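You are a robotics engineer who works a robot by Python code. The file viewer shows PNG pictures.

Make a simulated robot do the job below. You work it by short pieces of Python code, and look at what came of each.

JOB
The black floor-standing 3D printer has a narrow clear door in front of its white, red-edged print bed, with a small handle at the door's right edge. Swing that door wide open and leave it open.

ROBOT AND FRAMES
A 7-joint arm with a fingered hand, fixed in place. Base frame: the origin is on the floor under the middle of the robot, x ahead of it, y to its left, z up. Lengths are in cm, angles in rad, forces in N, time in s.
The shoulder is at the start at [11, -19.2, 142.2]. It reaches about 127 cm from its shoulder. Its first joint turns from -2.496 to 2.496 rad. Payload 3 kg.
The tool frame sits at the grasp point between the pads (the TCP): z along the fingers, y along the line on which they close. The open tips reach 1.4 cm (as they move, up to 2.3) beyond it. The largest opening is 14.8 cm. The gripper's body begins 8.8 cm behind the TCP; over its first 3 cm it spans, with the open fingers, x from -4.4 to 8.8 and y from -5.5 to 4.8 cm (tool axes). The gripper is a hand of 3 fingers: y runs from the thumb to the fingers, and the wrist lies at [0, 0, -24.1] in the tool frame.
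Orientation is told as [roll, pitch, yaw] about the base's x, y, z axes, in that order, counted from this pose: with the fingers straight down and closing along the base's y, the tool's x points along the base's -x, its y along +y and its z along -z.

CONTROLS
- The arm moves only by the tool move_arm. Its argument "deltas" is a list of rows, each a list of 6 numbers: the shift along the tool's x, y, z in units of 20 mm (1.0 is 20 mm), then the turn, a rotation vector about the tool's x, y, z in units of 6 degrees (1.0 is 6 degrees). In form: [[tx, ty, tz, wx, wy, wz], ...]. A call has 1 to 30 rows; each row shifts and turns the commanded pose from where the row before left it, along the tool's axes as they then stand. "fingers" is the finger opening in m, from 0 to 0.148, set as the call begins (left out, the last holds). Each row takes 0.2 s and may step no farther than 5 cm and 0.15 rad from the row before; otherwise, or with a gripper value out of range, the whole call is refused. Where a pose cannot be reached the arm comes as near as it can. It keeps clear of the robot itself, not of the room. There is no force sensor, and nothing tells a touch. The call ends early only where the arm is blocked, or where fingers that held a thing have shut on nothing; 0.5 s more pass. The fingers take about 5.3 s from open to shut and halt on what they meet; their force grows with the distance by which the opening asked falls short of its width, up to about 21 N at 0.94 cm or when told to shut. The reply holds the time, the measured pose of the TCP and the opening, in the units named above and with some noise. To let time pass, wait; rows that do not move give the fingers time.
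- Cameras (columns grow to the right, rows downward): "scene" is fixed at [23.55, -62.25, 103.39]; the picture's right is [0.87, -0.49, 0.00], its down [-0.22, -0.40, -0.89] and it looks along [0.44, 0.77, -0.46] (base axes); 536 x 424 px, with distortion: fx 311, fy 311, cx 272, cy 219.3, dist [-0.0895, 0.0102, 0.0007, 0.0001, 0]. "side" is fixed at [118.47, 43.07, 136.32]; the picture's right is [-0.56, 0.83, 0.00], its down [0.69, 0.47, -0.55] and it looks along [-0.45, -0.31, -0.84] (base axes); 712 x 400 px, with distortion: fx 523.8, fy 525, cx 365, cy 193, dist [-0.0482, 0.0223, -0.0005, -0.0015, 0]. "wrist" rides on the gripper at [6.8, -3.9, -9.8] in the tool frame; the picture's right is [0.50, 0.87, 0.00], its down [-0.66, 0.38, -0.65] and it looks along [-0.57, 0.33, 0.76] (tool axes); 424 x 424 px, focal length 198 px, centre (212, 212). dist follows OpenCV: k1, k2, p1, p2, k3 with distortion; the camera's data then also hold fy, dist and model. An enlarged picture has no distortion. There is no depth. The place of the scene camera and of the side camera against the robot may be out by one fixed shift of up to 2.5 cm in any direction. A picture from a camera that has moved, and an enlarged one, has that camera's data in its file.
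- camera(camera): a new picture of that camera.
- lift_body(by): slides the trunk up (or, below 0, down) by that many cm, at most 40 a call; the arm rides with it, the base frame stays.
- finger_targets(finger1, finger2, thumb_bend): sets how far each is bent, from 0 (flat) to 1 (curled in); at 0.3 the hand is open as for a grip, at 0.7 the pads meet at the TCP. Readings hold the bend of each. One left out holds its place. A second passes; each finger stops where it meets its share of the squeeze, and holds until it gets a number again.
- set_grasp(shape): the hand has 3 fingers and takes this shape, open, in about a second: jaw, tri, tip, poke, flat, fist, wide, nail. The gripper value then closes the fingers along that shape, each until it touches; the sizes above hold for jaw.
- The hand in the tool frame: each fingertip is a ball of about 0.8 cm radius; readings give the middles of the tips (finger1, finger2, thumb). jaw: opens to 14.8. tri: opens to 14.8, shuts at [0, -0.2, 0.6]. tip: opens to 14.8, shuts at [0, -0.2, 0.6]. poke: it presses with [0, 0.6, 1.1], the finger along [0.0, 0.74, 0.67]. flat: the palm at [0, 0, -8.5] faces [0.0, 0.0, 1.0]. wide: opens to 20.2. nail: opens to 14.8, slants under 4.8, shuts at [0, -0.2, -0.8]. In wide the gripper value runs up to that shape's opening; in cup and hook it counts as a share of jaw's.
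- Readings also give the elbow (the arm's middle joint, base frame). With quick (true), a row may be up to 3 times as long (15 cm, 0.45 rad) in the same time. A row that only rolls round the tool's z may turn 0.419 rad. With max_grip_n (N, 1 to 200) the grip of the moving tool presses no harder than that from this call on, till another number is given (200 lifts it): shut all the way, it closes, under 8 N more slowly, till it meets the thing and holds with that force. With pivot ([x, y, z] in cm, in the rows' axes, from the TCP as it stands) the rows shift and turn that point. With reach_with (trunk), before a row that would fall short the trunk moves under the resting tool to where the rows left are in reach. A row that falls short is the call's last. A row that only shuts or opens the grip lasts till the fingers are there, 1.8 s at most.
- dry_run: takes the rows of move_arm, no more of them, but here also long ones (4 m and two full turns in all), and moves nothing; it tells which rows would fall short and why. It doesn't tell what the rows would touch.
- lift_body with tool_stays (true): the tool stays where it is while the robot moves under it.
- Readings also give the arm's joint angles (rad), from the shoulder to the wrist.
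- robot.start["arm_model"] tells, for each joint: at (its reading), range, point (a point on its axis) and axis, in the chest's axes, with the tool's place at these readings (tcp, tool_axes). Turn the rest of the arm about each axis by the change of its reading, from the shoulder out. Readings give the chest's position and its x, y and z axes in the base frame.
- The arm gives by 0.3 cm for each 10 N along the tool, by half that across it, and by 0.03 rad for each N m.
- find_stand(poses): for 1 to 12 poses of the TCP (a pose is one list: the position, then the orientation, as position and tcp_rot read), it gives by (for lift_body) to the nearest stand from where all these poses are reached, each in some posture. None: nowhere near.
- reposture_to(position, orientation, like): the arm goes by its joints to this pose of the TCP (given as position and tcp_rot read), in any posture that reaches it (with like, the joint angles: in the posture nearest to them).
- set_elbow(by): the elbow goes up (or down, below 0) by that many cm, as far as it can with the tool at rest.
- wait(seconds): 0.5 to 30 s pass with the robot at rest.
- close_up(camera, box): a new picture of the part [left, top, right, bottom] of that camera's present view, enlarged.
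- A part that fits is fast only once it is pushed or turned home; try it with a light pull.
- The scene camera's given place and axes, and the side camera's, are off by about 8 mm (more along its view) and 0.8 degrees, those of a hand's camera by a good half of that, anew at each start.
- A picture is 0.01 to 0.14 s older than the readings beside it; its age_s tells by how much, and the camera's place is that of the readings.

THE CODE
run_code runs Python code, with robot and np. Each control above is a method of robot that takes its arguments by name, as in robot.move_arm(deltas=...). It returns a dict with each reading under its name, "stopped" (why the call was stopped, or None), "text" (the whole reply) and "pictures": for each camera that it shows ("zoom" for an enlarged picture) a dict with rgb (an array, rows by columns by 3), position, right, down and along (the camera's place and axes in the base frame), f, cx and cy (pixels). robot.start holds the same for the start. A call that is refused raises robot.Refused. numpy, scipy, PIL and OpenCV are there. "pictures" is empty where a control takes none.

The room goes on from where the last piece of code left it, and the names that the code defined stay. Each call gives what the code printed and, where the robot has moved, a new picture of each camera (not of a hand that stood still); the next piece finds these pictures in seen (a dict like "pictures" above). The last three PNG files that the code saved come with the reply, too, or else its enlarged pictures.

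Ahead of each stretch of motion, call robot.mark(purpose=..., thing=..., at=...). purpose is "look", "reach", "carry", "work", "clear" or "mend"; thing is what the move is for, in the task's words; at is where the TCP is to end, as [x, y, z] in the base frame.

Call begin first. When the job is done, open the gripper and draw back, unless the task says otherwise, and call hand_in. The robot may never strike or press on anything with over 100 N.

Request:
begin()

```text
The code runs in /workdir/runs/start0.
clock: 0.0
position: [40.42, 41.0, 74.94]
tcp_rot: [-0.001, 0.001, 0.001]
finger_gap: 14.8
shape: jaw
bend: [0.3, 0.3, 0.3]
fingertips: [[7.04, 4.07, 0.61], [-7.09, 4.13, 0.61], [0.06, -8.2, 0.68]]
joint angles: [-0.344, 0.637, -0.63, -0.22, 0.435, -0.283, -0.281]
elbow: [35.34, 24.08, 123.24]
trunk travel left (down, up): [-53.9, 35.1]
chest position: [0.23, 0.05, 133.64]
chest axes: [[1.0, 0.0004, -0.0013], [-0.0004, 1.0, -0.0004], [0.0013, 0.0004, 1.0]]
at 0 s; pictures: scene, wrist, side
```

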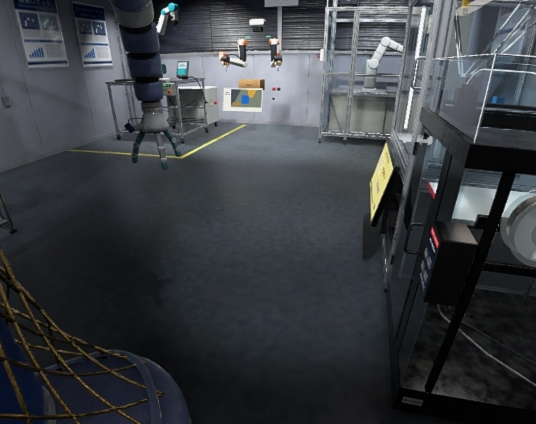

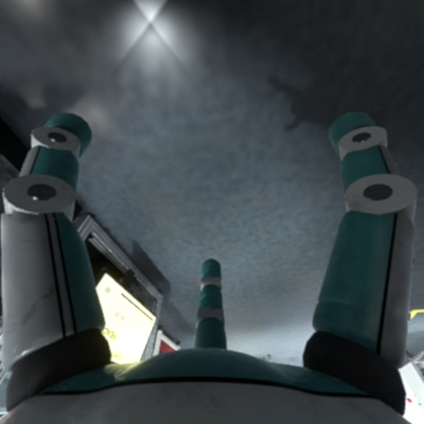

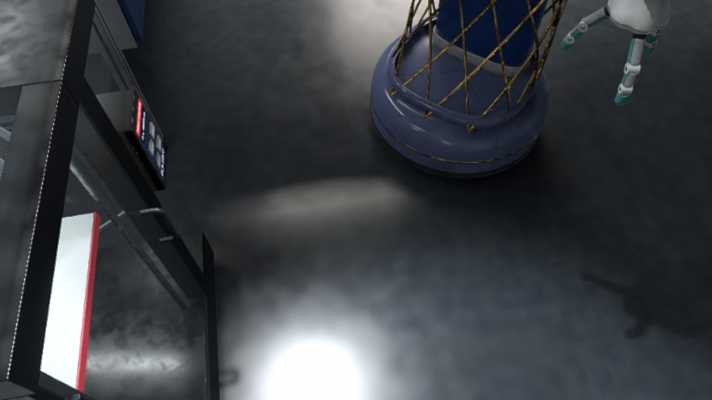

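```python
from PIL import Image
import json
print(robot.start.keys())
print(robot.start['arm_model'])
for k,p in robot.start['pictures'].items():
    print(k,{a:b for a,b in p.items() if a!='rgb'})
z1=robot.close_up(camera='scene',box=[350,120,536,330])
z2=robot.close_up(camera='side',box=[0,100,260,400])
z3=robot.close_up(camera='side',box=[110,170,220,280])
for i,z in enumerate([z1,z2,z3]):
    print(z['text'])
    p=z['pictures']['zoom']; print({a:b for a,b in p.items() if a!='rgb'},p['rgb'].shape)
    Image.fromarray(p['rgb']).save(f'z{i}.png')
```

```text
dict_keys(['stopped', 'text', 'clock', 'position', 'tcp_rot', 'finger_gap', 'shape', 'bend', 'fingertips', 'joint angles', 'elbow', 'trunk travel left (down, up)', 'chest position', 'chest axes', 'pictures', 'arm_model'])
{'at': [-0.34453, 0.63635, -0.63041, -0.21991, 0.43459, -0.28257, -0.28082], 'range': [[-2.46091, 2.46091], [-0.41888, 0.64577], [-0.62832, 0.62832], [-0.29671, 0.64577], [-2.86234, 2.86234], [-0.68068, 0.68068], [-3.00197, 3.00197]], 'point': [[10.82, -19.26, 8.51], [22.45, -15.09, -8.7], [33.63, -6.09, -3.91], [35.27, 24.04, -10.37], [36.94, 29.77, -15.63], [40.17, 40.87, -34.47], [40.19, 40.87, -40.47]], 'axis': [[0.0013, 0.0004, -1.0], [1.0131, -2.8238, 0.0002], [0.6273, 0.225, -1.8857], [3.7926, 0.0652, 1.2695], [0.2091, 0.7201, -0.6616], [2.8824, -0.8316, 0.0057], [0.0019, -0.0002, -1.0]], 'slides': [False, False, False, False, False, False, False], 'tcp': [40.22, 40.86, -58.54], 'tool_axes': [[-1.0, 0.0, -0.0019], [0.0, 1.0, -0.0002], [0.0019, -0.0002, -1.0]]}
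scene {'position': array([ 23.55, -62.25, 103.39]), 'right': array([ 0.8703, -0.4925,  0.    ]), 'down': array([-0.2243, -0.3964, -0.8903]), 'along': array([ 0.4384,  0.7748, -0.4554]), 'f': 311.0, 'cx': 272.0, 'cy': 219.3, 'fy': 311.0, 'dist': array([-0.0895,  0.0102,  0.0007,  0.0001,  0.    ]), 'model': 'radial', 'age_s': 0.023}
wrist {'position': array([33.6 , 36.9 , 84.69]), 'right': array([-0.5   ,  0.866 , -0.0012]), 'down': array([0.6555, 0.3793, 0.6529]), 'along': array([ 0.5659,  0.3256, -0.7574]), 'f': 198.3, 'cx': 212.0, 'cy': 212.0, 'age_s': 0.029}
side {'position': array([118.47,  43.07, 136.32]), 'right': array([-0.5644,  0.8255,  0.    ]), 'down': array([ 0.6905,  0.4721, -0.548 ]), 'along': array([-0.4523, -0.3093, -0.8365]), 'f': 523.8, 'cx': 365.0, 'cy': 193.0, 'fy': 525.0, 'dist': array([-0.0482,  0.0223, -0.0005, -0.0015,  0.    ]), 'model': 'radial', 'age_s': 0.029}
1.85 times; it has an f, cx and cy of its own
{'position': array([ 23.55, -62.25, 103.39]), 'right': array([ 0.8703, -0.4925,  0.    ]), 'down': array([-0.2243, -0.3964, -0.8903]), 'along': array([ 0.4384,  0.7748, -0.4554]), 'f': 575.1, 'cx': -52.0, 'cy': 199.4, 'age_s': 0.023} (421, 536, 3)
1.30 times; it has an f, cx and cy of its own
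{'position': array([118.47,  43.07, 136.32]), 'right': array([-0.5644,  0.8255,  0.    ]), 'down': array([ 0.6905,  0.4721, -0.548 ]), 'along': array([-0.4523, -0.3093, -0.8365]), 'f': 682.3, 'cx': 497.8, 'cy': 122.7, 'age_s': 0.029} (398, 712, 3)
3.59 times; it has an f, cx and cy of its own
{'position': array([118.47,  43.07, 136.32]), 'right': array([-0.5644,  0.8255,  0.    ]), 'down': array([ 0.6905,  0.4721, -0.548 ]), 'along': array([-0.4523, -0.3093, -0.8365]), 'f': 1879.9, 'cx': 1078.5, 'cy': 82.7, 'age_s': 0.029} (398, 712, 3)
at 0 s; pictures: z0.png, z1.png, z2.png
```

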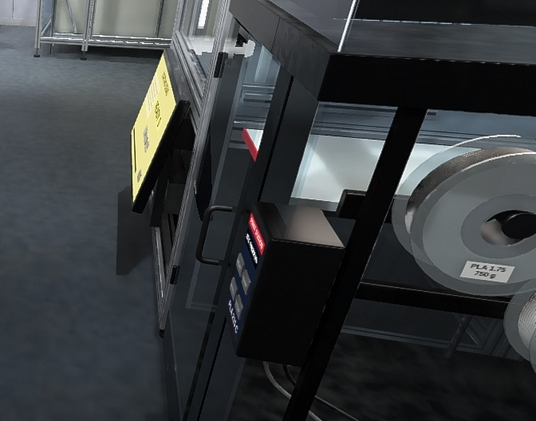

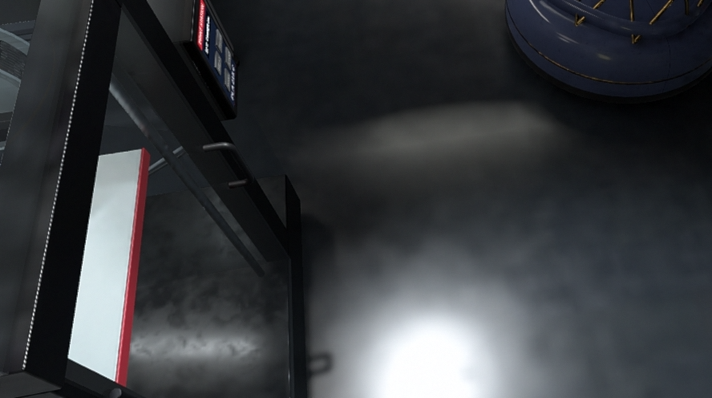

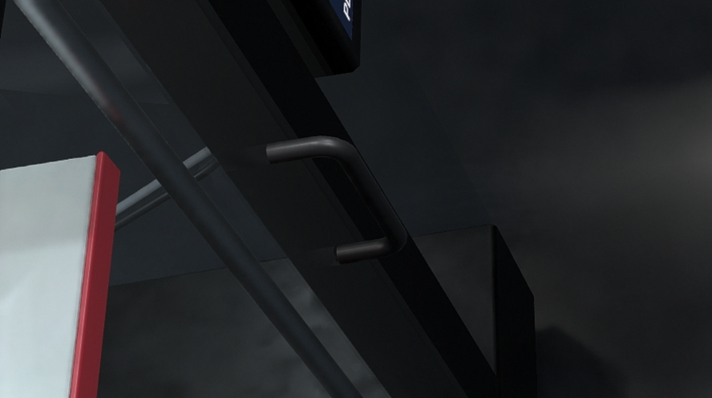

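```python
def gam(a,g=0.5): return (255*(a/255.)**g).astype(np.uint8)
def zoom(cam,box,name,g=0.55):
    z=robot.close_up(camera=cam,box=box); p=z['pictures']['zoom']
    Image.fromarray(gam(p['rgb'],g)).save(name+'.png')
    return p
zs_h=zoom('scene',[390,205,450,265],'a')
zs_t=zoom('scene',[390,90,470,190],'b')
zs_b=zoom('scene',[370,220,450,320],'c')
zd_h=z3['pictures']['zoom']
```

```text
at 0 s; pictures: a.png, b.png, c.png
```

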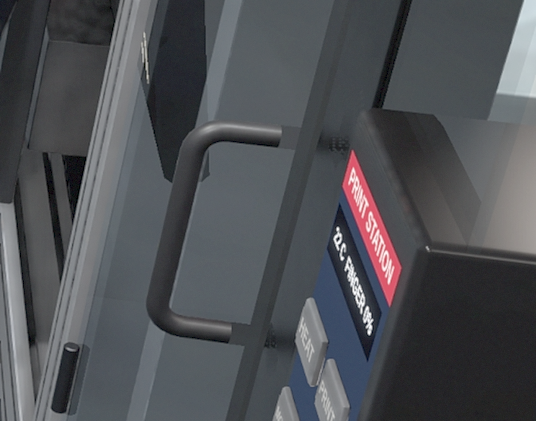

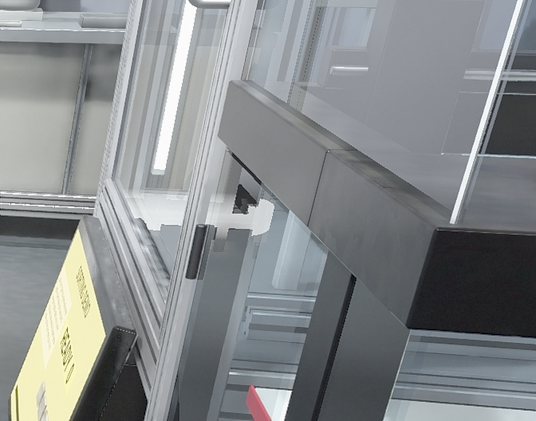

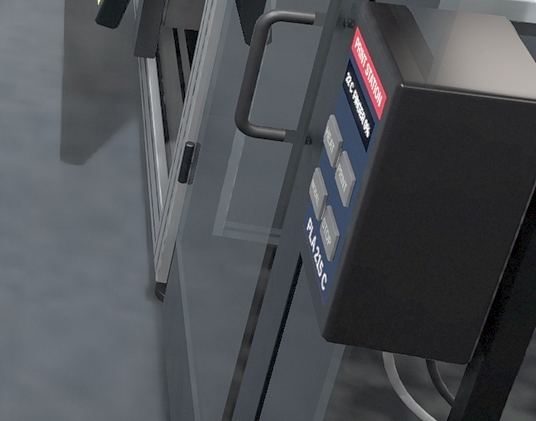

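```python
zd_b=zoom('side',[0,300,260,400],'a',0.45)
zd_t=zoom('side',[0,0,260,200],'b',0.45)
p=robot.camera(camera='side')['pictures']['side']
Image.fromarray(gam(p['rgb'],0.45)).resize((1424,800),Image.LANCZOS).save('c.png')
```

```text
at 0 s; pictures: a.png, b.png, c.png
```

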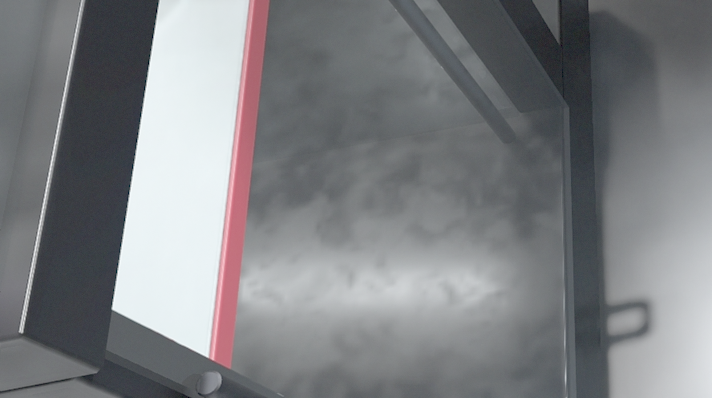

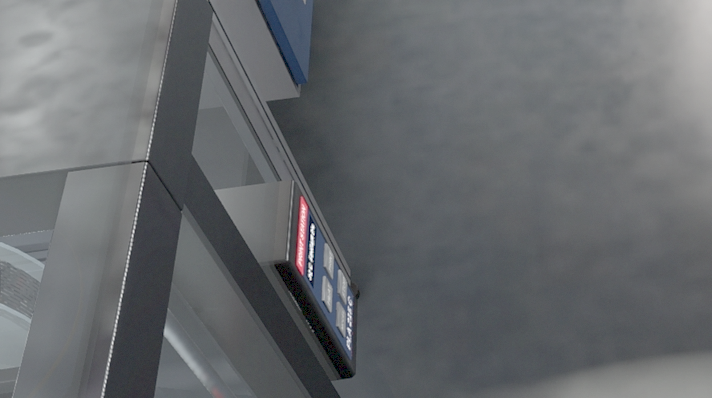

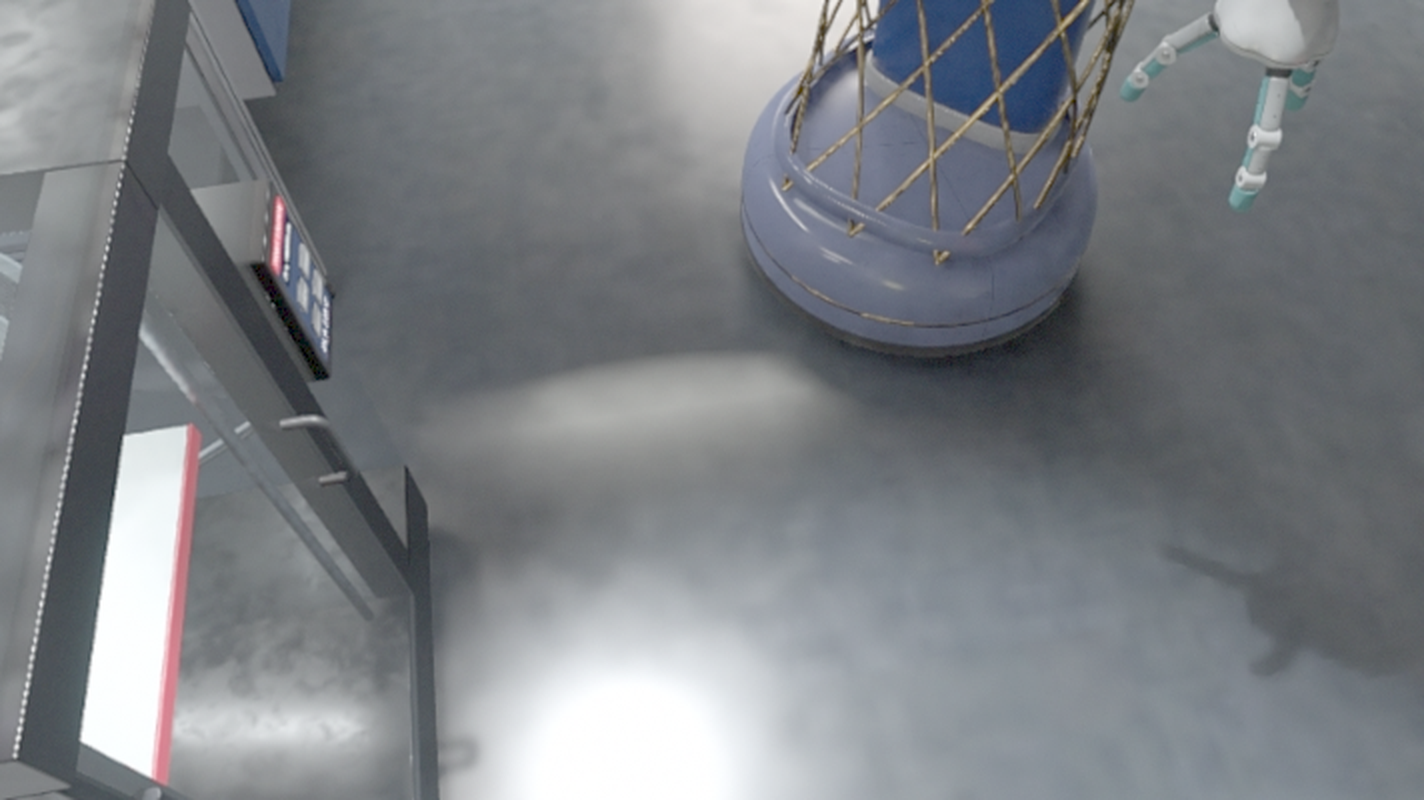

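```python
import cv2
from scipy.spatial.transform import Rotation as Rot
def ray(p,uv):
    u,v=uv
    if 'dist' in p:
        K=np.array([[p['f'],0,p['cx']],[0,p['fy'],p['cy']],[0,0,1]])
        x,y=cv2.undistortPoints(np.array([[[u,v]]],float),K,np.array(p['dist']))[0,0]
    else: x,y=(u-p['cx'])/p['f'],(v-p['cy'])/p['f']
    d=np.array(p['along'])+x*np.array(p['right'])+y*np.array(p['down'])
    return np.array(p['position'],float),d/np.linalg.norm(d)
def proj(p,X):
    d=np.array(X,float)-p['position']; z=d@p['along']; x=d@p['right']/z; y=d@p['down']/z
    if 'dist' in p:
        k1,k2,p1,p2,k3=p['dist']; r=x*x+y*y; s=1+k1*r+k2*r*r+k3*r**3
        x,y=x*s+2*p1*x*y+p2*(r+2*x*x), y*s+p1*(r+2*y*y)+2*p2*x*y
    return np.array([p['cx']+p['f']*x,p['cy']+p.get('fy',p['f'])*y])
def tri(*rays):
    A=np.zeros((3,3));b=np.zeros(3)
    for o,d in rays:
        M=np.eye(3)-np.outer(d,d);A+=M;b+=M@o
    X=np.linalg.solve(A,b)
    return X,[np.linalg.norm(np.cross(X-o,d)) for o,d in rays]
np.set_printoptions(precision=2,suppress=True)
pairs={'h_top_root':((zs_h,(281,137)),(zd_h,(268,153))),
'h_bot_root':((zs_h,(231,333)),(zd_h,(337,254))),
'h_top_corner':((zs_h,(199,137)),(zd_h,(340,147))),
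'h_bot_corner':((zs_h,(161,317)),(zd_h,(396,243))),
'hinge_top':((zs_t,(202,226)),(zd_b,(207,383))),
'frame_top_left':((zs_t,(232,81)),(zd_b,(22,335))),
'frame_seam_top':((zs_t,(327,151)),(zd_t,(147,161))),
'frame_seam_bot':((zs_t,(309,228)),(zd_t,(182,209))),
'panel_red_TL':((zs_h,(353,150)),(zd_t,(297,261))),
'panel_red_TR':((zs_h,(401,268)),(zd_t,(302,194))),
}
for k,(a,b) in pairs.items():
    print(k,*tri(ray(*a),ray(*b)))
R0=np.diag([-1.,1,-1])
def Rof(rpy): return Rot.from_euler('xyz',rpy).as_matrix()@R0
s=robot.start
tips=[np.array(s['position'])+Rof(s['tcp_rot'])@np.array(t) for t in s['fingertips']]
zs_f=zoom('scene',[115,110,185,180],'a',0.7)
zd_f=zoom('side',[540,0,690,120],'b',0.7)
for nm,p in (('a',zs_f),('b',zd_f)):
    im=gam(p['rgb'],0.7).copy()
    for t in tips:
        uv=proj(p,t); print(nm,t,uv)
        cv2.circle(im,tuple(int(round(x)) for x in uv),3,(255,0,0),1)
    Image.fromarray(im).save(nm+'.png')
```

```text
h_top_root [102.31 -14.35  60.45] [np.float64(0.09609151894774506), np.float64(0.09609151894778743)]
h_bot_root [102.34 -14.36  50.39] [np.float64(0.0634984575550941), np.float64(0.06349845755512443)]
h_top_corner [100.04 -12.1   60.01] [np.float64(0.0759768030278539), np.float64(0.075976803027821)]
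h_bot_corner [100.24 -12.16  50.68] [np.float64(0.08941503352537332), np.float64(0.08941503352536845)]
hinge_top [126.27  10.35  77.56] [np.float64(0.0581488520943829), np.float64(0.05814885209440097)]
frame_top_left [127.07  11.11  90.03] [np.float64(0.14301557461389205), np.float64(0.14301557461389072)]
frame_seam_top [100.98 -14.98  89.99] [np.float64(0.14873465532415128), np.float64(0.14873465532415434)]
frame_seam_bot [100.77 -15.2   85.27] [np.float64(0.1516206844452589), np.float64(0.1516206844452674)]
panel_red_TL [ 92.56 -23.06  66.5 ] [np.float64(0.12255432846003264), np.float64(0.12255432846006283)]
panel_red_TR [ 86.69 -28.98  66.39] [np.float64(0.14955182756682406), np.float64(0.14955182756681856)]
a [33.38 45.06 74.33] [201.89 314.53]
a [47.51 45.14 74.32] [451.35 281.08]
a [40.37 32.8  74.27] [377.28 355.04]
b [33.38 45.06 74.33] [470.68 184.91]
b [47.51 45.14 74.32] [382.07 349.12]
b [40.37 32.8  74.27] [200.66 171.01]
at 0 s; pictures: a.png, b.png
```

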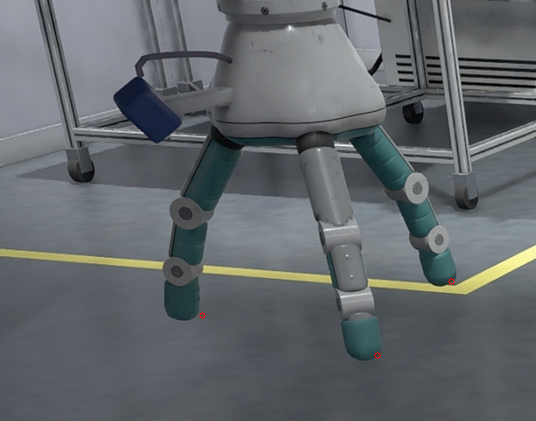

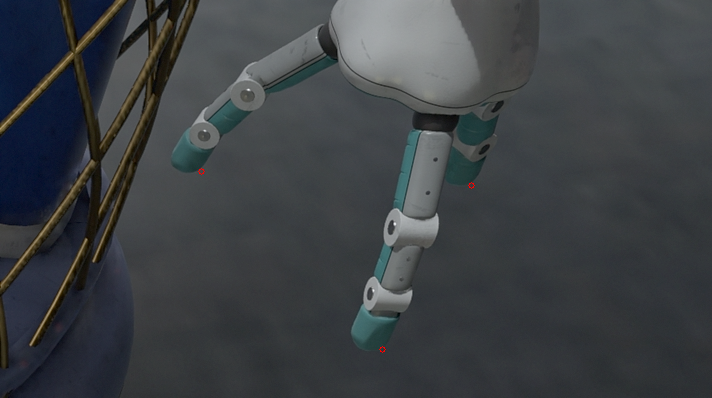

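```python
obs=[((182,305),(461,171)),((440,271),(370,333)),((364,344),(187,158))]
offs=[]
for t,(a,b) in zip(tips,obs):
    X,e=tri(ray(zs_f,a),ray(zd_f,b)); print(X,t-X,np.array(e)); offs.append(t-X)
off=np.mean(offs,0); print('off',off)
sp=robot.start['pictures']
zw=zoom('wrist',[60,200,220,380],'a',0.7)
zs_m=zoom('scene',[350,120,430,300],'b',0.6)
def Rtool(head,pitch=0):
    h=np.radians(head);p=np.radians(pitch)
    z=np.array([np.cos(h)*np.cos(p),np.sin(h)*np.cos(p),-np.sin(p)]); y=np.array([-np.sin(h),np.cos(h),0]); return np.c_[np.cross(y,z),y,z]
def rpy(R): return Rot.from_matrix(R@R0.T).as_euler('xyz')
H=np.array([126.27,10.35,0])+off*[1,1,0]; B=np.array([99.95,-12.0,55.4])+off
def swing(P,th):
    return H+Rot.from_euler('z',-th,degrees=True).apply(P-H)
import warnings; warnings.filterwarnings('ignore')
for th,hd in [(0,-45),(45,-55),(60,-55),(75,-55),(80,-60),(90,-70),(90,-55),(100,-75)]:
    P=swing(B,th)
    r=robot.find_stand(poses=[list(map(float,np.r_[P,rpy(Rtool(hd,5))]))])
    print(th,hd,P,r['text'])
```

```text
[32.63 44.4  74.85] [ 0.74  0.66 -0.51] [0.41 0.41]
[46.99 44.39 74.93] [ 0.51  0.75 -0.61] [0.35 0.35]
[39.93 31.99 74.86] [ 0.44  0.81 -0.6 ] [0.43 0.43]
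off [ 0.56  0.74 -0.57]
0 -45 [100.51 -11.26  54.83] by: -50.0
45 -55 [92.42 13.9  54.83] by: None
60 -55 [94.32 22.71 54.83] by: None
75 -55 [98.43 30.73 54.83] by: None
80 -60 [100.25  33.13  54.83] by: None
90 -70 [104.48  37.41  54.83] by: None
90 -55 [104.48  37.41  54.83] by: None
100 -75 [109.39  40.89  54.83] by: None
at 0 s; pictures: scene, wrist, side, a.png, b.png
```

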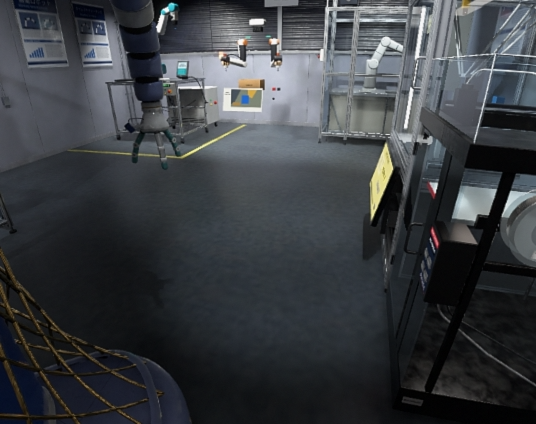

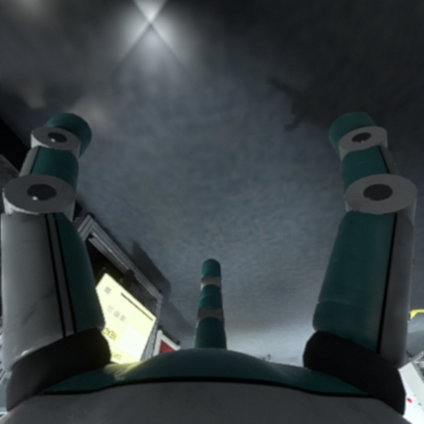

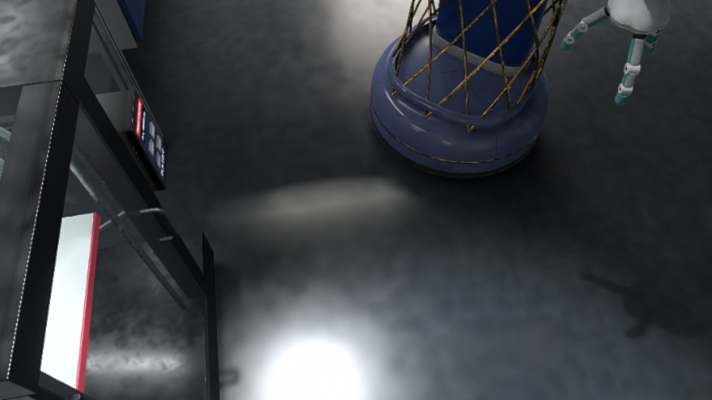

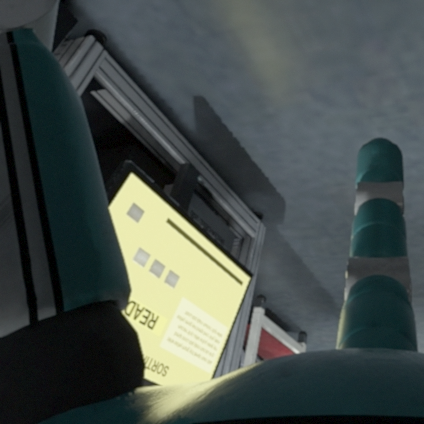

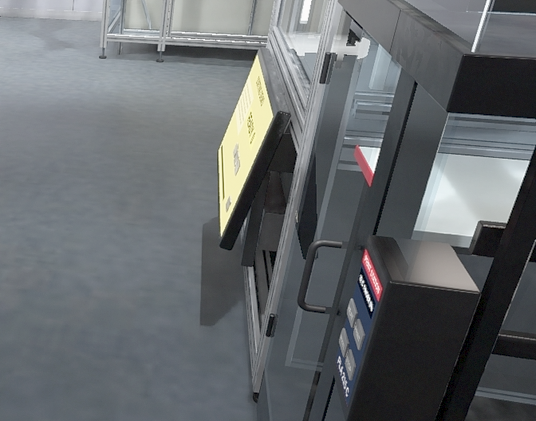

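```python
print('screen near bottom',tri(ray(zs_m,(220,243)),ray(zw,(132,173))))
print('screen far bottom',tri(ray(zs_m,(218,152)),ray(zw,(251,273))))
from scipy.optimize import least_squares
am=robot.start['arm_model']
q0=np.array(am['at']);rng=np.array(am['range']);pts=np.array(am['point']);axs=np.array(am['axis'])
tcp0=np.array(am['tcp']);TA=np.array(am['tool_axes']).T
chest0=np.array(robot.start['chest position'])
def rodr(v):
    return cv2.Rodrigues(np.asarray(v,float))[0]
def fk(q,lift=0):
    R=np.eye(3);t=np.zeros(3);J=[]
    for i in range(7):
        J.append(R@pts[i]+t)
        Ri=rodr(axs[i]*(q[i]-q0[i])); ti=pts[i]-Ri@pts[i]
        t=R@ti+t;R=R@Ri
    c=chest0+[0,0,lift]
    return R@tcp0+t+c,R@TA,np.array(J)+c
def ik(P,R,lift,seed,w=0.0):
    def f(q):
        p,r,_=fk(q,lift)
        return np.r_[p-P,30*cv2.Rodrigues(r@R.T)[0].ravel(),w*(q-seed)]
    s=least_squares(f,np.clip(seed,rng[:,0]+1e-4,rng[:,1]-1e-4),bounds=(rng[:,0],rng[:,1]),max_nfev=60)
    return s.x,np.linalg.norm(s.fun[:6])
rs=np.random.RandomState(0)
def ikbest(P,R,lift,n=4):
    best=None
    for k in range(n):
        seed=q0 if k==0 else rng[:,0]+rs.rand(7)*(rng[:,1]-rng[:,0])
        q,e=ik(P,R,lift,seed)
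        if best is None or e<best[1]: best=(q,e)
        if e<0.02: break
    return best
for pit in (0,15,30,45):
  print('pitch',pit)
  for th in (0,15,30,45,60,75):
    P=swing(B,th)
    print(th,[f"{hd}:{ikbest(P,Rtool(hd,pit),-53.5)[1]:.1f}" for hd in (-60,-50,-40,-30,-20,-10,0)])
q,e=ikbest(np.array([150,40,60.]),Rtool(25,10),-53.5); print(q,e,fk(q,-53.5))
```

```text
screen near bottom (array([137.19,  34.92,  29.09]), [np.float64(0.14431112191076229), np.float64(0.14431112191074705)])
screen far bottom (array([177.16,  75.54,  29.02]), [np.float64(1.0533873706545358), np.float64(1.0533873706545196)])
pitch 0
0 ['-60:0.0', '-50:0.0', '-40:0.0', '-30:0.0', '-20:0.0', '-10:0.0', '0:0.0']
15 ['-60:0.0', '-50:0.0', '-40:0.0', '-30:0.0', '-20:0.0', '-10:0.0', '0:0.0']
30 ['-60:0.0', '-50:0.0', '-40:0.0', '-30:0.0', '-20:0.0', '-10:0.0', '0:0.0']
45 ['-60:2.2', '-50:0.0', '-40:0.0', '-30:0.0', '-20:0.0', '-10:0.0', '0:0.0']
60 ['-60:7.6', '-50:4.4', '-40:1.2', '-30:0.0', '-20:0.0', '-10:0.0', '0:0.0']
75 ['-60:14.1', '-50:10.9', '-40:7.7', '-30:4.6', '-20:1.6', '-10:0.0', '0:0.0']
pitch 15
0 ['-60:0.0', '-50:0.0', '-40:0.0', '-30:0.0', '-20:0.0', '-10:9.0', '0:0.0']
15 ['-60:0.0', '-50:0.0', '-40:0.0', '-30:0.0', '-20:0.0', '-10:0.0', '0:0.0']
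30 ['-60:0.0', '-50:0.0', '-40:0.0', '-30:5.0', '-20:0.0', '-10:0.0', '0:0.0']
45 ['-60:1.2', '-50:0.0', '-40:0.0', '-30:0.0', '-20:0.0', '-10:0.0', '0:0.0']
60 ['-60:6.6', '-50:3.5', '-40:0.4', '-30:0.0', '-20:0.0', '-10:0.0', '0:0.0']
75 ['-60:13.2', '-50:10.1', '-40:7.0', '-30:3.9', '-20:1.0', '-10:0.0', '0:0.0']
pitch 30
0 ['-60:0.0', '-50:0.0', '-40:0.0', '-30:0.0', '-20:0.0', '-10:0.0', '0:0.0']
15 ['-60:0.0', '-50:0.0', '-40:0.0', '-30:0.0', '-20:0.0', '-10:0.0', '0:0.0']
30 ['-60:0.0', '-50:0.0', '-40:0.0', '-30:0.0', '-20:0.0', '-10:0.0', '0:0.0']
45 ['-60:0.5', '-50:0.0', '-40:0.0', '-30:0.0', '-20:0.0', '-10:0.0', '0:0.0']
60 ['-60:5.8', '-50:3.0', '-40:0.2', '-30:0.0', '-20:0.0', '-10:0.0', '0:0.0']
75 ['-60:12.3', '-50:9.5', '-40:6.8', '-30:4.0', '-20:1.4', '-10:0.0', '0:0.0']
pitch 45
0 ['-60:0.0', '-50:0.0', '-40:0.0', '-30:0.0', '-20:0.0', '-10:0.0', '0:0.0']
15 ['-60:0.0', '-50:0.0', '-40:0.0', '-30:0.0', '-20:0.0', '-10:0.0', '0:0.0']
30 ['-60:0.0', '-50:0.0', '-40:0.0', '-30:0.0', '-20:0.0', '-10:0.0', '0:0.0']
45 ['-60:0.0', '-50:0.0', '-40:0.0', '-30:0.0', '-20:0.0', '-10:0.0', '0:0.0']
60 ['-60:5.2', '-50:2.9', '-40:0.6', '-30:0.0', '-20:0.0', '-10:0.0', '0:0.0']
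75 ['-60:11.6', '-50:9.3', '-40:7.1', '-30:4.9', '-20:2.8', '-10:0.9', '0:0.0']
[-0.23  0.57 -0.09 -0.    0.05 -0.09 -1.6 ] 40.233876099394465 (array([113.06,  24.42,  62.97]), array([[-0.11, -0.4 ,  0.91],
       [-0.05,  0.92,  0.4 ],
       [-0.99, -0.  , -0.12]]), array([[ 11.05, -19.21,  88.65],
       [ 23.09, -16.43,  71.44],
       [ 35.88,  -8.65,  73.63],
       [ 63.89,   3.07,  68.12],
       [ 71.13,   6.16,  69.27],
       [ 91.15,  14.9 ,  65.92],
       [ 96.62,  17.27,  65.19]]))
at 0 s; pictures: none, as the robot has not moved
```

```python
U=np.array([-1,-1,0])/np.sqrt(2); N=np.array([-1,1,0])/np.sqrt(2)
print('bar radial/out',(B-H)@U,(B-H)@N)
for z in (56,62,68):
  for th in (85,90,95,100,105):
    P=swing(H+33*U-2.5*N+[0,0,z],th)
    r=robot.find_stand(poses=[list(map(float,np.r_[P,rpy(Rtool(30,5))]))])
    print(z,th,P,r['text'],round(ikbest(P,Rtool(30,5),-53.5)[1],2))
for th,hd in [(0,-45),(20,-45),(40,-45),(45,-45),(50,-42)]:
    r=robot.find_stand(poses=[list(map(float,np.r_[swing(B,th),rpy(Rtool(hd,0))]))]); print(th,hd,r['text'])
q=q0.copy()
for l in np.linspace(-20,-53.5,6):
    q,e=ik(np.array([40.4,41,55]),R0,l,q,0.05); print(l,q,round(e,2),fk(q,l)[2][3])
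```

```text
bar radial/out 34.414887040349264 2.8072139213105873
56 85 [99.95 30.39 56.  ] by: -50.0 0.0
56 90 [101.73  32.66  56.  ] by: -50.0 0.0
56 95 [103.71  34.76  56.  ] by: -50.0 0.0
56 100 [105.86  36.69  56.  ] by: -50.0 0.03
56 105 [108.17  38.42  56.  ] by: None 2.84
62 85 [99.95 30.39 62.  ] by: -50.0 0.0
62 90 [101.73  32.66  62.  ] by: -50.0 0.0
62 95 [103.71  34.76  62.  ] by: -50.0 0.0
62 100 [105.86  36.69  62.  ] by: -50.0 0.0
62 105 [108.17  38.42  62.  ] by: None 2.04
68 85 [99.95 30.39 68.  ] by: -50.0 0.0
68 90 [101.73  32.66  68.  ] by: -50.0 0.0
68 95 [103.71  34.76  68.  ] by: -50.0 0.0
68 100 [105.86  36.69  68.  ] by: -50.0 0.0
68 105 [108.17  38.42  68.  ] by: -50.0 1.7
0 -45 by: -50.0
20 -45 by: -50.0
40 -45 by: -50.0
45 -45 by: -50.0
50 -42 by: None
-20.0 [-0.35  0.63 -0.63 -0.22  0.43 -0.28 -0.28] 0.0 [ 35.58  24.1  103.14]
-26.7 [-0.31  0.65 -0.63 -0.17  0.43 -0.37 -0.25] 3.63 [37.18 23.2  97.33]
-33.4 [-0.25  0.65 -0.63 -0.1   0.41 -0.48 -0.19] 6.27 [39.58 21.63 90.63]
-40.1 [-0.17  0.5  -0.63  0.1   0.   -0.68 -0.14] 6.39 [40.1  18.8  73.51]
-46.8 [-0.16  0.61 -0.63  0.08  0.35 -0.68 -0.04] 6.51 [43.14 18.67 74.65]
-53.5 [-0.12  0.65 -0.63  0.09  0.5  -0.68  0.01] 6.51 [44.75 17.47 70.54]
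at 0 s; pictures: scene, wrist, side
```

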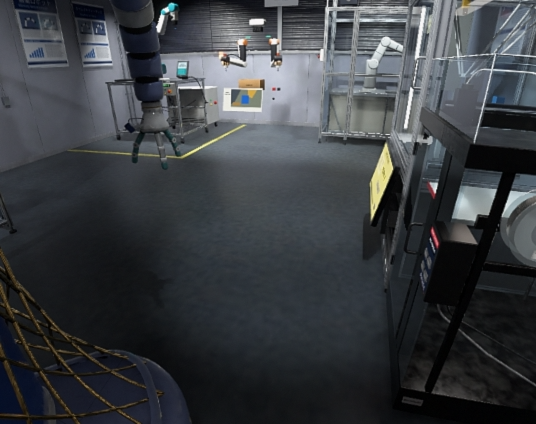

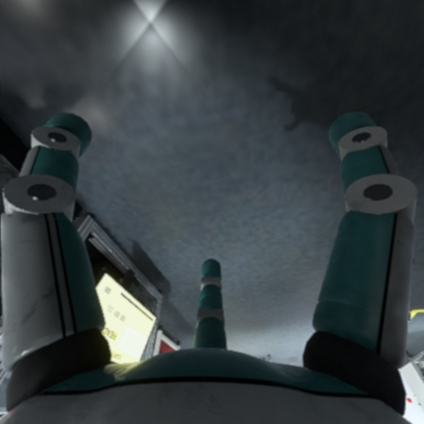

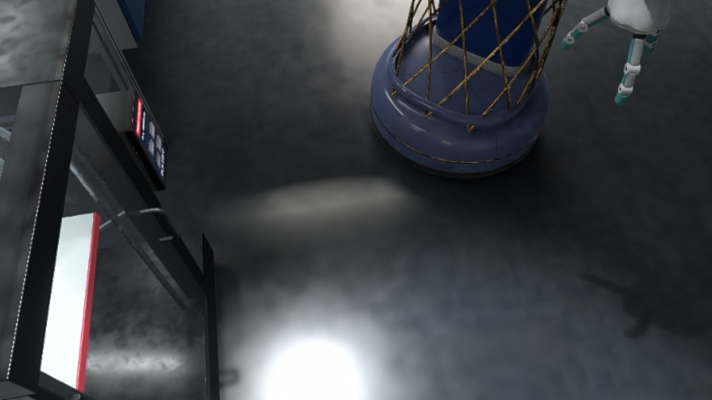

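```python
from scipy.spatial.transform import Slerp
def rows_from(P0,Rr0,poses):
    rows=[];P,R=np.array(P0,float),Rr0
    for Pn,Rn in poses:
        d=R.T@(np.array(Pn)-P)/2.0; w=Rot.from_matrix(R.T@Rn).as_rotvec()/np.radians(6)
        rows.append([float(x) for x in np.r_[d,w]]);P,R=np.array(Pn,float),Rn
    return rows
def ease(n,ramp=3):
    v=np.array([min(1,(i+1)/(ramp+1),(n-i)/(ramp+1)) for i in range(n)]); return np.cumsum(v)/v.sum()
def line(P0,Ra,P1,Rb,n,ramp=3):
    sl=Slerp([0,1],Rot.from_matrix([Ra,Rb]))
    return [(np.array(P0)+(np.array(P1)-P0)*s,sl(min(s,1)).as_matrix()) for s in ease(n,ramp)]
def pose(r): return np.array(r['position'],float),Rof(r['tcp_rot'])
P,R=pose(robot.start)
for so in (12,20,28,35):
    T=B+so*N+[0,0,20]
    print(so,T,robot.dry_run(deltas=rows_from(P,R,line(P,R,T,Rtool(-45),20)))['text'])
    q=q0.copy();es=[]
    for Pn,Rn in line(P,R,T,Rtool(-45),20):
        q,e=ik(Pn,Rn,0,q,0.3);es.append(e)
    print(q,np.array(es))
```

```text
12 [92.03 -2.77 74.83] would fall short: row 3, 4, 17, 18, 19, 20 (row 3: joint 2, 3 at its end (1 is at the shoulder); short by 2.1 cm and 0.052 rad; the last pose is in reach with the trunk moved by -10.0 cm; with reach_with the robot looks for a place from which the rows are in reach)
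fingertips at the last pose, as now bent (base frame): [[95.2, -0.5, 67.9], [95.2, -0.5, 82.1], [86.5, -9.2, 75.0]]
[-0.28  0.36 -0.13 -0.07 -1.85 -0.47  0.75] [0.   0.   0.   0.   0.   0.   0.   0.   0.   0.   0.   0.   0.   0.
 0.   0.   0.   0.97 2.16 2.77]
20 [86.37  2.88 74.83] would fall short: row 3, 18, 19, 20 (row 3: joint 2, 3 at its end (1 is at the shoulder); short by 1.0 cm and 0.017 rad; the last pose is in reach with the trunk moved by -5.0 cm; with reach_with the robot looks for a place from which the rows are in reach)
fingertips at the last pose, as now bent (base frame): [[89.6, 5.2, 67.9], [89.5, 5.2, 82.1], [80.8, -3.5, 75.0]]
[-0.39  0.36 -0.13 -0.07 -1.77 -0.5   0.75] [0.   0.   0.   0.   0.   0.   0.   0.   0.   0.   0.   0.   0.   0.
 0.   0.   0.   0.02 1.04 1.58]
28 [80.72  8.54 74.83] would fall short: row 4, 18, 19, 20 (row 4: joint 2, 3 at its end (1 is at the shoulder); short by 2.0 cm and 0.07 rad; the last pose is in reach with the trunk moved by -5.0 cm; with reach_with the robot looks for a place from which the rows are in reach)
fingertips at the last pose, as now bent (base frame): [[83.9, 10.8, 67.9], [83.9, 10.8, 82.1], [75.2, 2.1, 75.0]]
[-0.5   0.35 -0.13 -0.06 -1.7  -0.53  0.74] [0.   0.   0.   0.   0.   0.   0.   0.   0.   0.   0.   0.   0.   0.
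 0.   0.   0.   0.   0.46 0.94]
35 [75.77 13.49 74.83] would fall short: row 18, 19, 20 (row 18: the arm can't take that pose from this posture; short by 0.9 cm and 0.035 rad; the last pose is in reach with the trunk moved by -5.0 cm; with reach_with the robot looks for a place from which the rows are in reach)
fingertips at the last pose, as now bent (base frame): [[79.0, 15.8, 67.9], [78.9, 15.8, 82.1], [70.3, 7.1, 75.0]]
[-0.61  0.35 -0.13 -0.06 -1.63 -0.56  0.73] [0.   0.   0.   0.   0.   0.   0.   0.   0.   0.   0.   0.   0.   0.
 0.   0.   0.   0.   0.38 0.82]
at 0 s; pictures: scene, wrist, side
```

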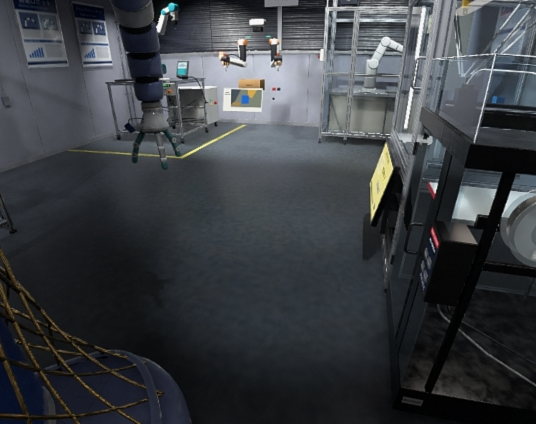

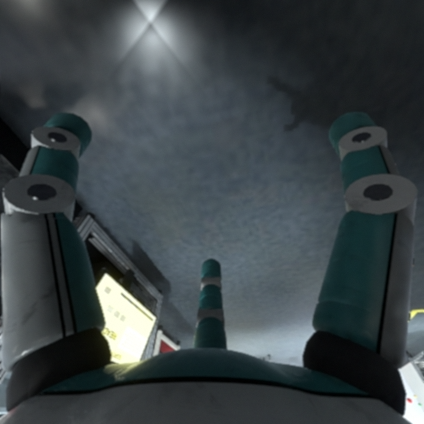

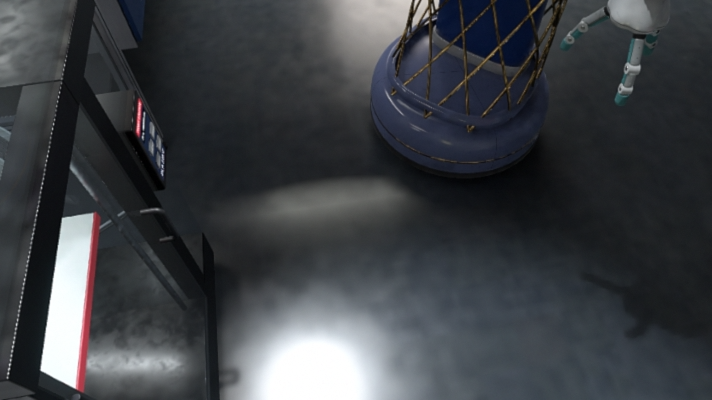

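```python
def wline(P0,Ra,P1,Rb,n,back=24.,ramp=3):
    o=np.array([0,0,back])
    return [(p+r@o,r) for p,r in line(P0-Ra@o,Ra,P1-Rb@o,Rb,n,ramp)]
for back in (0,12,24):
  for so,pit,dz in ((14,25,20),(14,20,23),(14,0,29)):
    T=B+so*N+[0,0,dz]
    path=wline(P,R,T,Rtool(-45,pit),22,back)
    print(back,so,pit,dz,robot.dry_run(deltas=rows_from(P,R,path))['text'].split('\n')[0])
    q=q0.copy();es=[]
    for Pn,Rn in path:
        q,e=ik(Pn,Rn,0,q,0.3);es.append(e)
    print('   ',q,max(es),path[11][0])
d=robot.dry_run(deltas=rows_from(P,R,path)); print({k:v for k,v in d.items() if k!='pictures'})
```

```text
0 14 25 20 would fall short: row 3, 4 (row 3: joint 2, 3 at its end (1 is at the shoulder); short by 0.9 cm and 0.017 rad; another posture of the arm reaches the last pose; with reach_with the robot looks for a place from which the rows are in reach)
    [ 0.02  0.44 -0.35 -0.13 -1.44 -0.44  0.68] 0.001819073639088448 [68.16 17.59 74.88]
0 14 20 23 would fall short: row 3, 4, 6 (row 3: joint 2, 3 at its end (1 is at the shoulder); short by 1.8 cm and 0.035 rad; another posture of the arm reaches the last pose; with reach_with the robot looks for a place from which the rows are in reach)
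    [ 0.03  0.45 -0.38 -0.15 -1.48 -0.46  0.74] 0.23796652231786306 [68.16 17.59 76.53]
0 14 0 29 would fall short: row 3, 4, 6, 20, 21, 22 (row 3: joint 2, 3 at its end (1 is at the shoulder); short by 2.7 cm and 0.07 rad; another posture of the arm reaches the last pose; with reach_with the robot looks for a place from which the rows are in reach)
    [-0.06  0.44 -0.32 -0.16 -1.75 -0.54  0.85] 0.9120407152649573 [68.16 17.59 79.85]
12 14 25 20 every row is in reach
    [ 0.03  0.43 -0.35 -0.13 -1.44 -0.44  0.67] 0.0013413398677580611 [69.84 17.85 73.4 ]
12 14 20 23 every row is in reach
    [ 0.04  0.45 -0.38 -0.15 -1.48 -0.46  0.74] 0.0013512742611671885 [70.08 17.77 74.89]
12 14 0 29 every row is in reach
    [-0.05  0.44 -0.32 -0.16 -1.75 -0.54  0.84] 0.0015209570927597169 [71.25 17.25 77.59]
24 14 25 20 every row is in reach
    [ 0.01  0.44 -0.34 -0.14 -1.44 -0.43  0.69] 0.001347717698372154 [71.52 18.12 71.93]
24 14 20 23 every row is in reach
    [ 0.03  0.45 -0.37 -0.15 -1.48 -0.46  0.75] 0.0013922229441378571 [72.   17.95 73.24]
24 14 0 29 every row is in reach
    [-0.04  0.43 -0.33 -0.16 -1.76 -0.54  0.83] 0.0016582805405170914 [74.34 16.91 75.33]
{'stopped': None, 'text': 'every row is in reach\nfingertips at the last pose, as now bent (base frame): [[93.8, 1.0, 76.9], [93.8, 1.0, 91.1], [85.1, -7.7, 84.0]]', 'every row is in reach': '', 'fingertips at the last pose, as now bent (base frame)': [[93.8, 1.0, 76.9], [93.8, 1.0, 91.1], [85.1, -7.7, 84.0]]}
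at 0 s; pictures: scene, wrist, side
```

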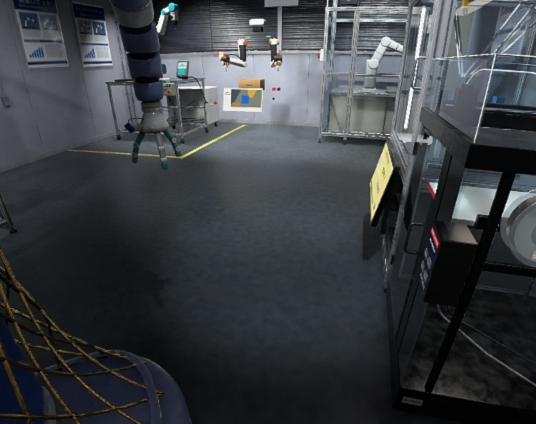

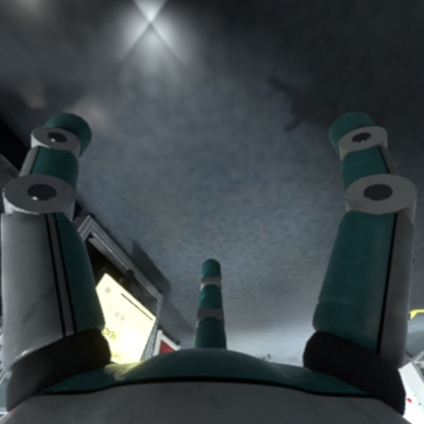

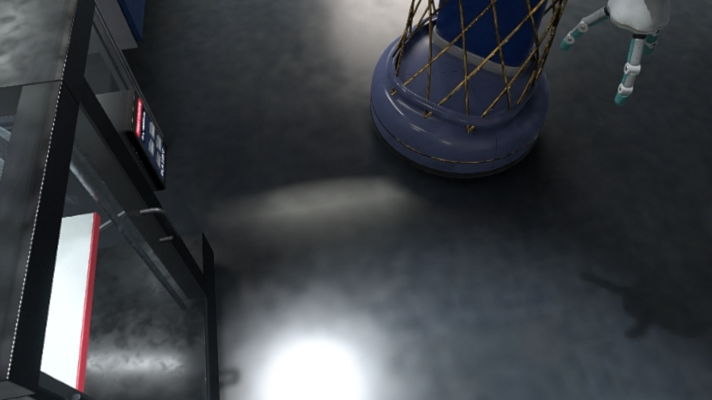

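```python
def sim(q,seq,lift,name,every=3):
    for i,(Pn,Rn) in enumerate(seq):
        l=lift if np.isscalar(lift) else lift[i]
        q,e=ik(Pn,Rn,l,q,0.3)
        if i%every==0 or i==len(seq)-1 or e>0.2:
            J=fk(q,l)[2]; print(name,i,q,round(e,2),'elb',J[3],'out',round((J[3]-H)@N,1),round((J[5]-H)@N,1))
    return q
S=B+14*N+[0,0,1]
q=sim(q0.copy(),wline(P-[0,0,20],R,S,Rtool(-45,22),22,18),-20,'A',7)
q=sim(q,[(S,Rtool(-45,22))]*12,np.linspace(-20,-53,12),'lift')
q=sim(q,line(S,Rtool(-45,22),B,Rtool(-45),8),-53,'app')
q=sim(q,[(swing(B,t),Rtool(-45)) for t in np.linspace(0,42,10)],-53,'pull')
C=H+33*U-2.5*N+[0,0,58]
q=sim(q,line(swing(B,42)+[-6,0,0],Rtool(-45),swing(C,36),Rtool(30),12),-53,'round')
q=sim(q,[(swing(C,t),Rtool(30)) for t in np.linspace(36,98,12)],-53,'push')
```

```text
A 0 [-0.34  0.63 -0.62 -0.22  0.4  -0.28 -0.27] 0.0 elb [ 35.82  24.07 103.11] out 73.5 81.7
A 7 [-0.23  0.6  -0.59 -0.25 -0.25 -0.27  0.24] 0.0 elb [ 42.19  20.62 101.  ] out 66.6 67.9
A 14 [ 0.03  0.51 -0.54 -0.21 -1.   -0.38  0.65] 0.0 elb [51.92 10.19 94.04] out 52.3 52.1
A 21 [ 0.01  0.44 -0.35 -0.14 -1.48 -0.45  0.71] 0.0 elb [56.65  3.89 85.98] out 44.5 39.1
lift 0 [ 0.01  0.44 -0.35 -0.14 -1.48 -0.45  0.71] 0.0 elb [56.65  3.89 85.98] out 44.5 39.1
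lift 3 [ 0.06  0.54 -0.45 -0.22 -1.23 -0.43  0.81] 0.0 elb [57.79  5.81 87.73] out 45.1 39.1
lift 6 [-0.02  0.63 -0.46 -0.28 -1.05 -0.39  0.82] 0.0 elb [56.32  9.7  87.72] out 48.9 39.1
lift 7 [-0.09  0.65 -0.41 -0.3  -1.07 -0.38  0.82] 0.72 elb [56.45 11.12 86.98] out 49.8 39.1
lift 8 [-0.19  0.65 -0.32 -0.3  -1.15 -0.39  0.79] 2.45 elb [57.3  12.   85.21] out 49.8 39.0
lift 9 [-1.07  0.65  0.46 -0.19 -1.75 -0.34  0.39] 0.01 elb [49.37 11.97 80.1 ] out 55.4 39.1
lift 11 [-1.18  0.65  0.52 -0.11 -1.57 -0.33  0.02] 0.0 elb [46.25 13.28 73.18] out 58.5 39.1
app 0 [-1.17  0.64  0.51 -0.11 -1.58 -0.33  0.03] 0.0 elb [46.59 13.18 72.63] out 58.2 38.6
app 3 [-1.05  0.56  0.44 -0.06 -1.55 -0.32  0.08] 0.0 elb [49.66 11.7  65.76] out 55.0 33.4
app 6 [-0.84  0.49  0.34 -0.01 -1.56 -0.32  0.12] 0.0 elb [53.39  7.88 58.25] out 49.7 27.6
app 7 [-0.81  0.48  0.32 -0.   -1.57 -0.32  0.13] 0.0 elb [53.85  7.29 57.42] out 48.9 26.9
pull 0 [-0.81  0.48  0.32 -0.   -1.57 -0.32  0.13] 0.0 elb [53.85  7.29 57.42] out 48.9 26.9
pull 3 [-0.98  0.47  0.36  0.02 -1.49 -0.35  0.06] 0.0 elb [49.13 11.45 56.19] out 55.2 35.1
pull 6 [-1.03  0.47  0.32  0.02 -1.5  -0.39  0.05] 0.0 elb [46.77 15.54 56.13] out 59.8 42.7
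pull 9 [-0.93  0.49  0.19  0.   -1.55 -0.45  0.09] 0.0 elb [47.26 19.32 57.28] out 62.1 49.2
round 0 [-1.22  0.46  0.36  0.03 -1.46 -0.42  0.03] 0.0 elb [40.42 19.58 55.68] out 67.1 53.1
round 3 [-1.42  0.44  0.53  0.03 -1.35 -0.27 -0.02] 0.0 elb [37.22 14.99 55.46] out 66.1 48.5
round 6 [-1.32  0.3   0.63  0.18 -0.19 -0.19 -0.77] 0.01 elb [39.51 -1.37 49.52] out 52.9 38.8
round 9 [-0.6   0.3   0.43  0.33  0.77 -0.24 -1.64] 0.0 elb [ 47.65 -15.1   43.33] out 37.5 27.1
round 11 [-0.41  0.31  0.33  0.34  0.94 -0.27 -1.86] 0.0 elb [ 50.05 -16.81  41.97] out 34.6 23.6
push 0 [-0.41  0.31  0.33  0.34  0.94 -0.27 -1.86] 0.0 elb [ 50.05 -16.81  41.97] out 34.6 23.6
push 3 [-0.62  0.32  0.36  0.32  0.75 -0.25 -1.74] 0.0 elb [49.4  -9.52 43.17] out 40.2 31.1
push 6 [-0.75  0.37  0.32  0.26  0.62 -0.22 -1.79] 0.0 elb [50.18 -0.62 45.92] out 45.9 36.4
push 9 [-0.7   0.43  0.21  0.17  0.53 -0.15 -1.94] 0.0 elb [53.34  6.97 51.31] out 49.1 39.0
push 11 [-0.47  0.5   0.02  0.07  0.49 -0.07 -2.05] 0.0 elb [58.43  8.83 58.43] out 46.8 39.3
at 0 s; pictures: none, as the robot has not moved
```

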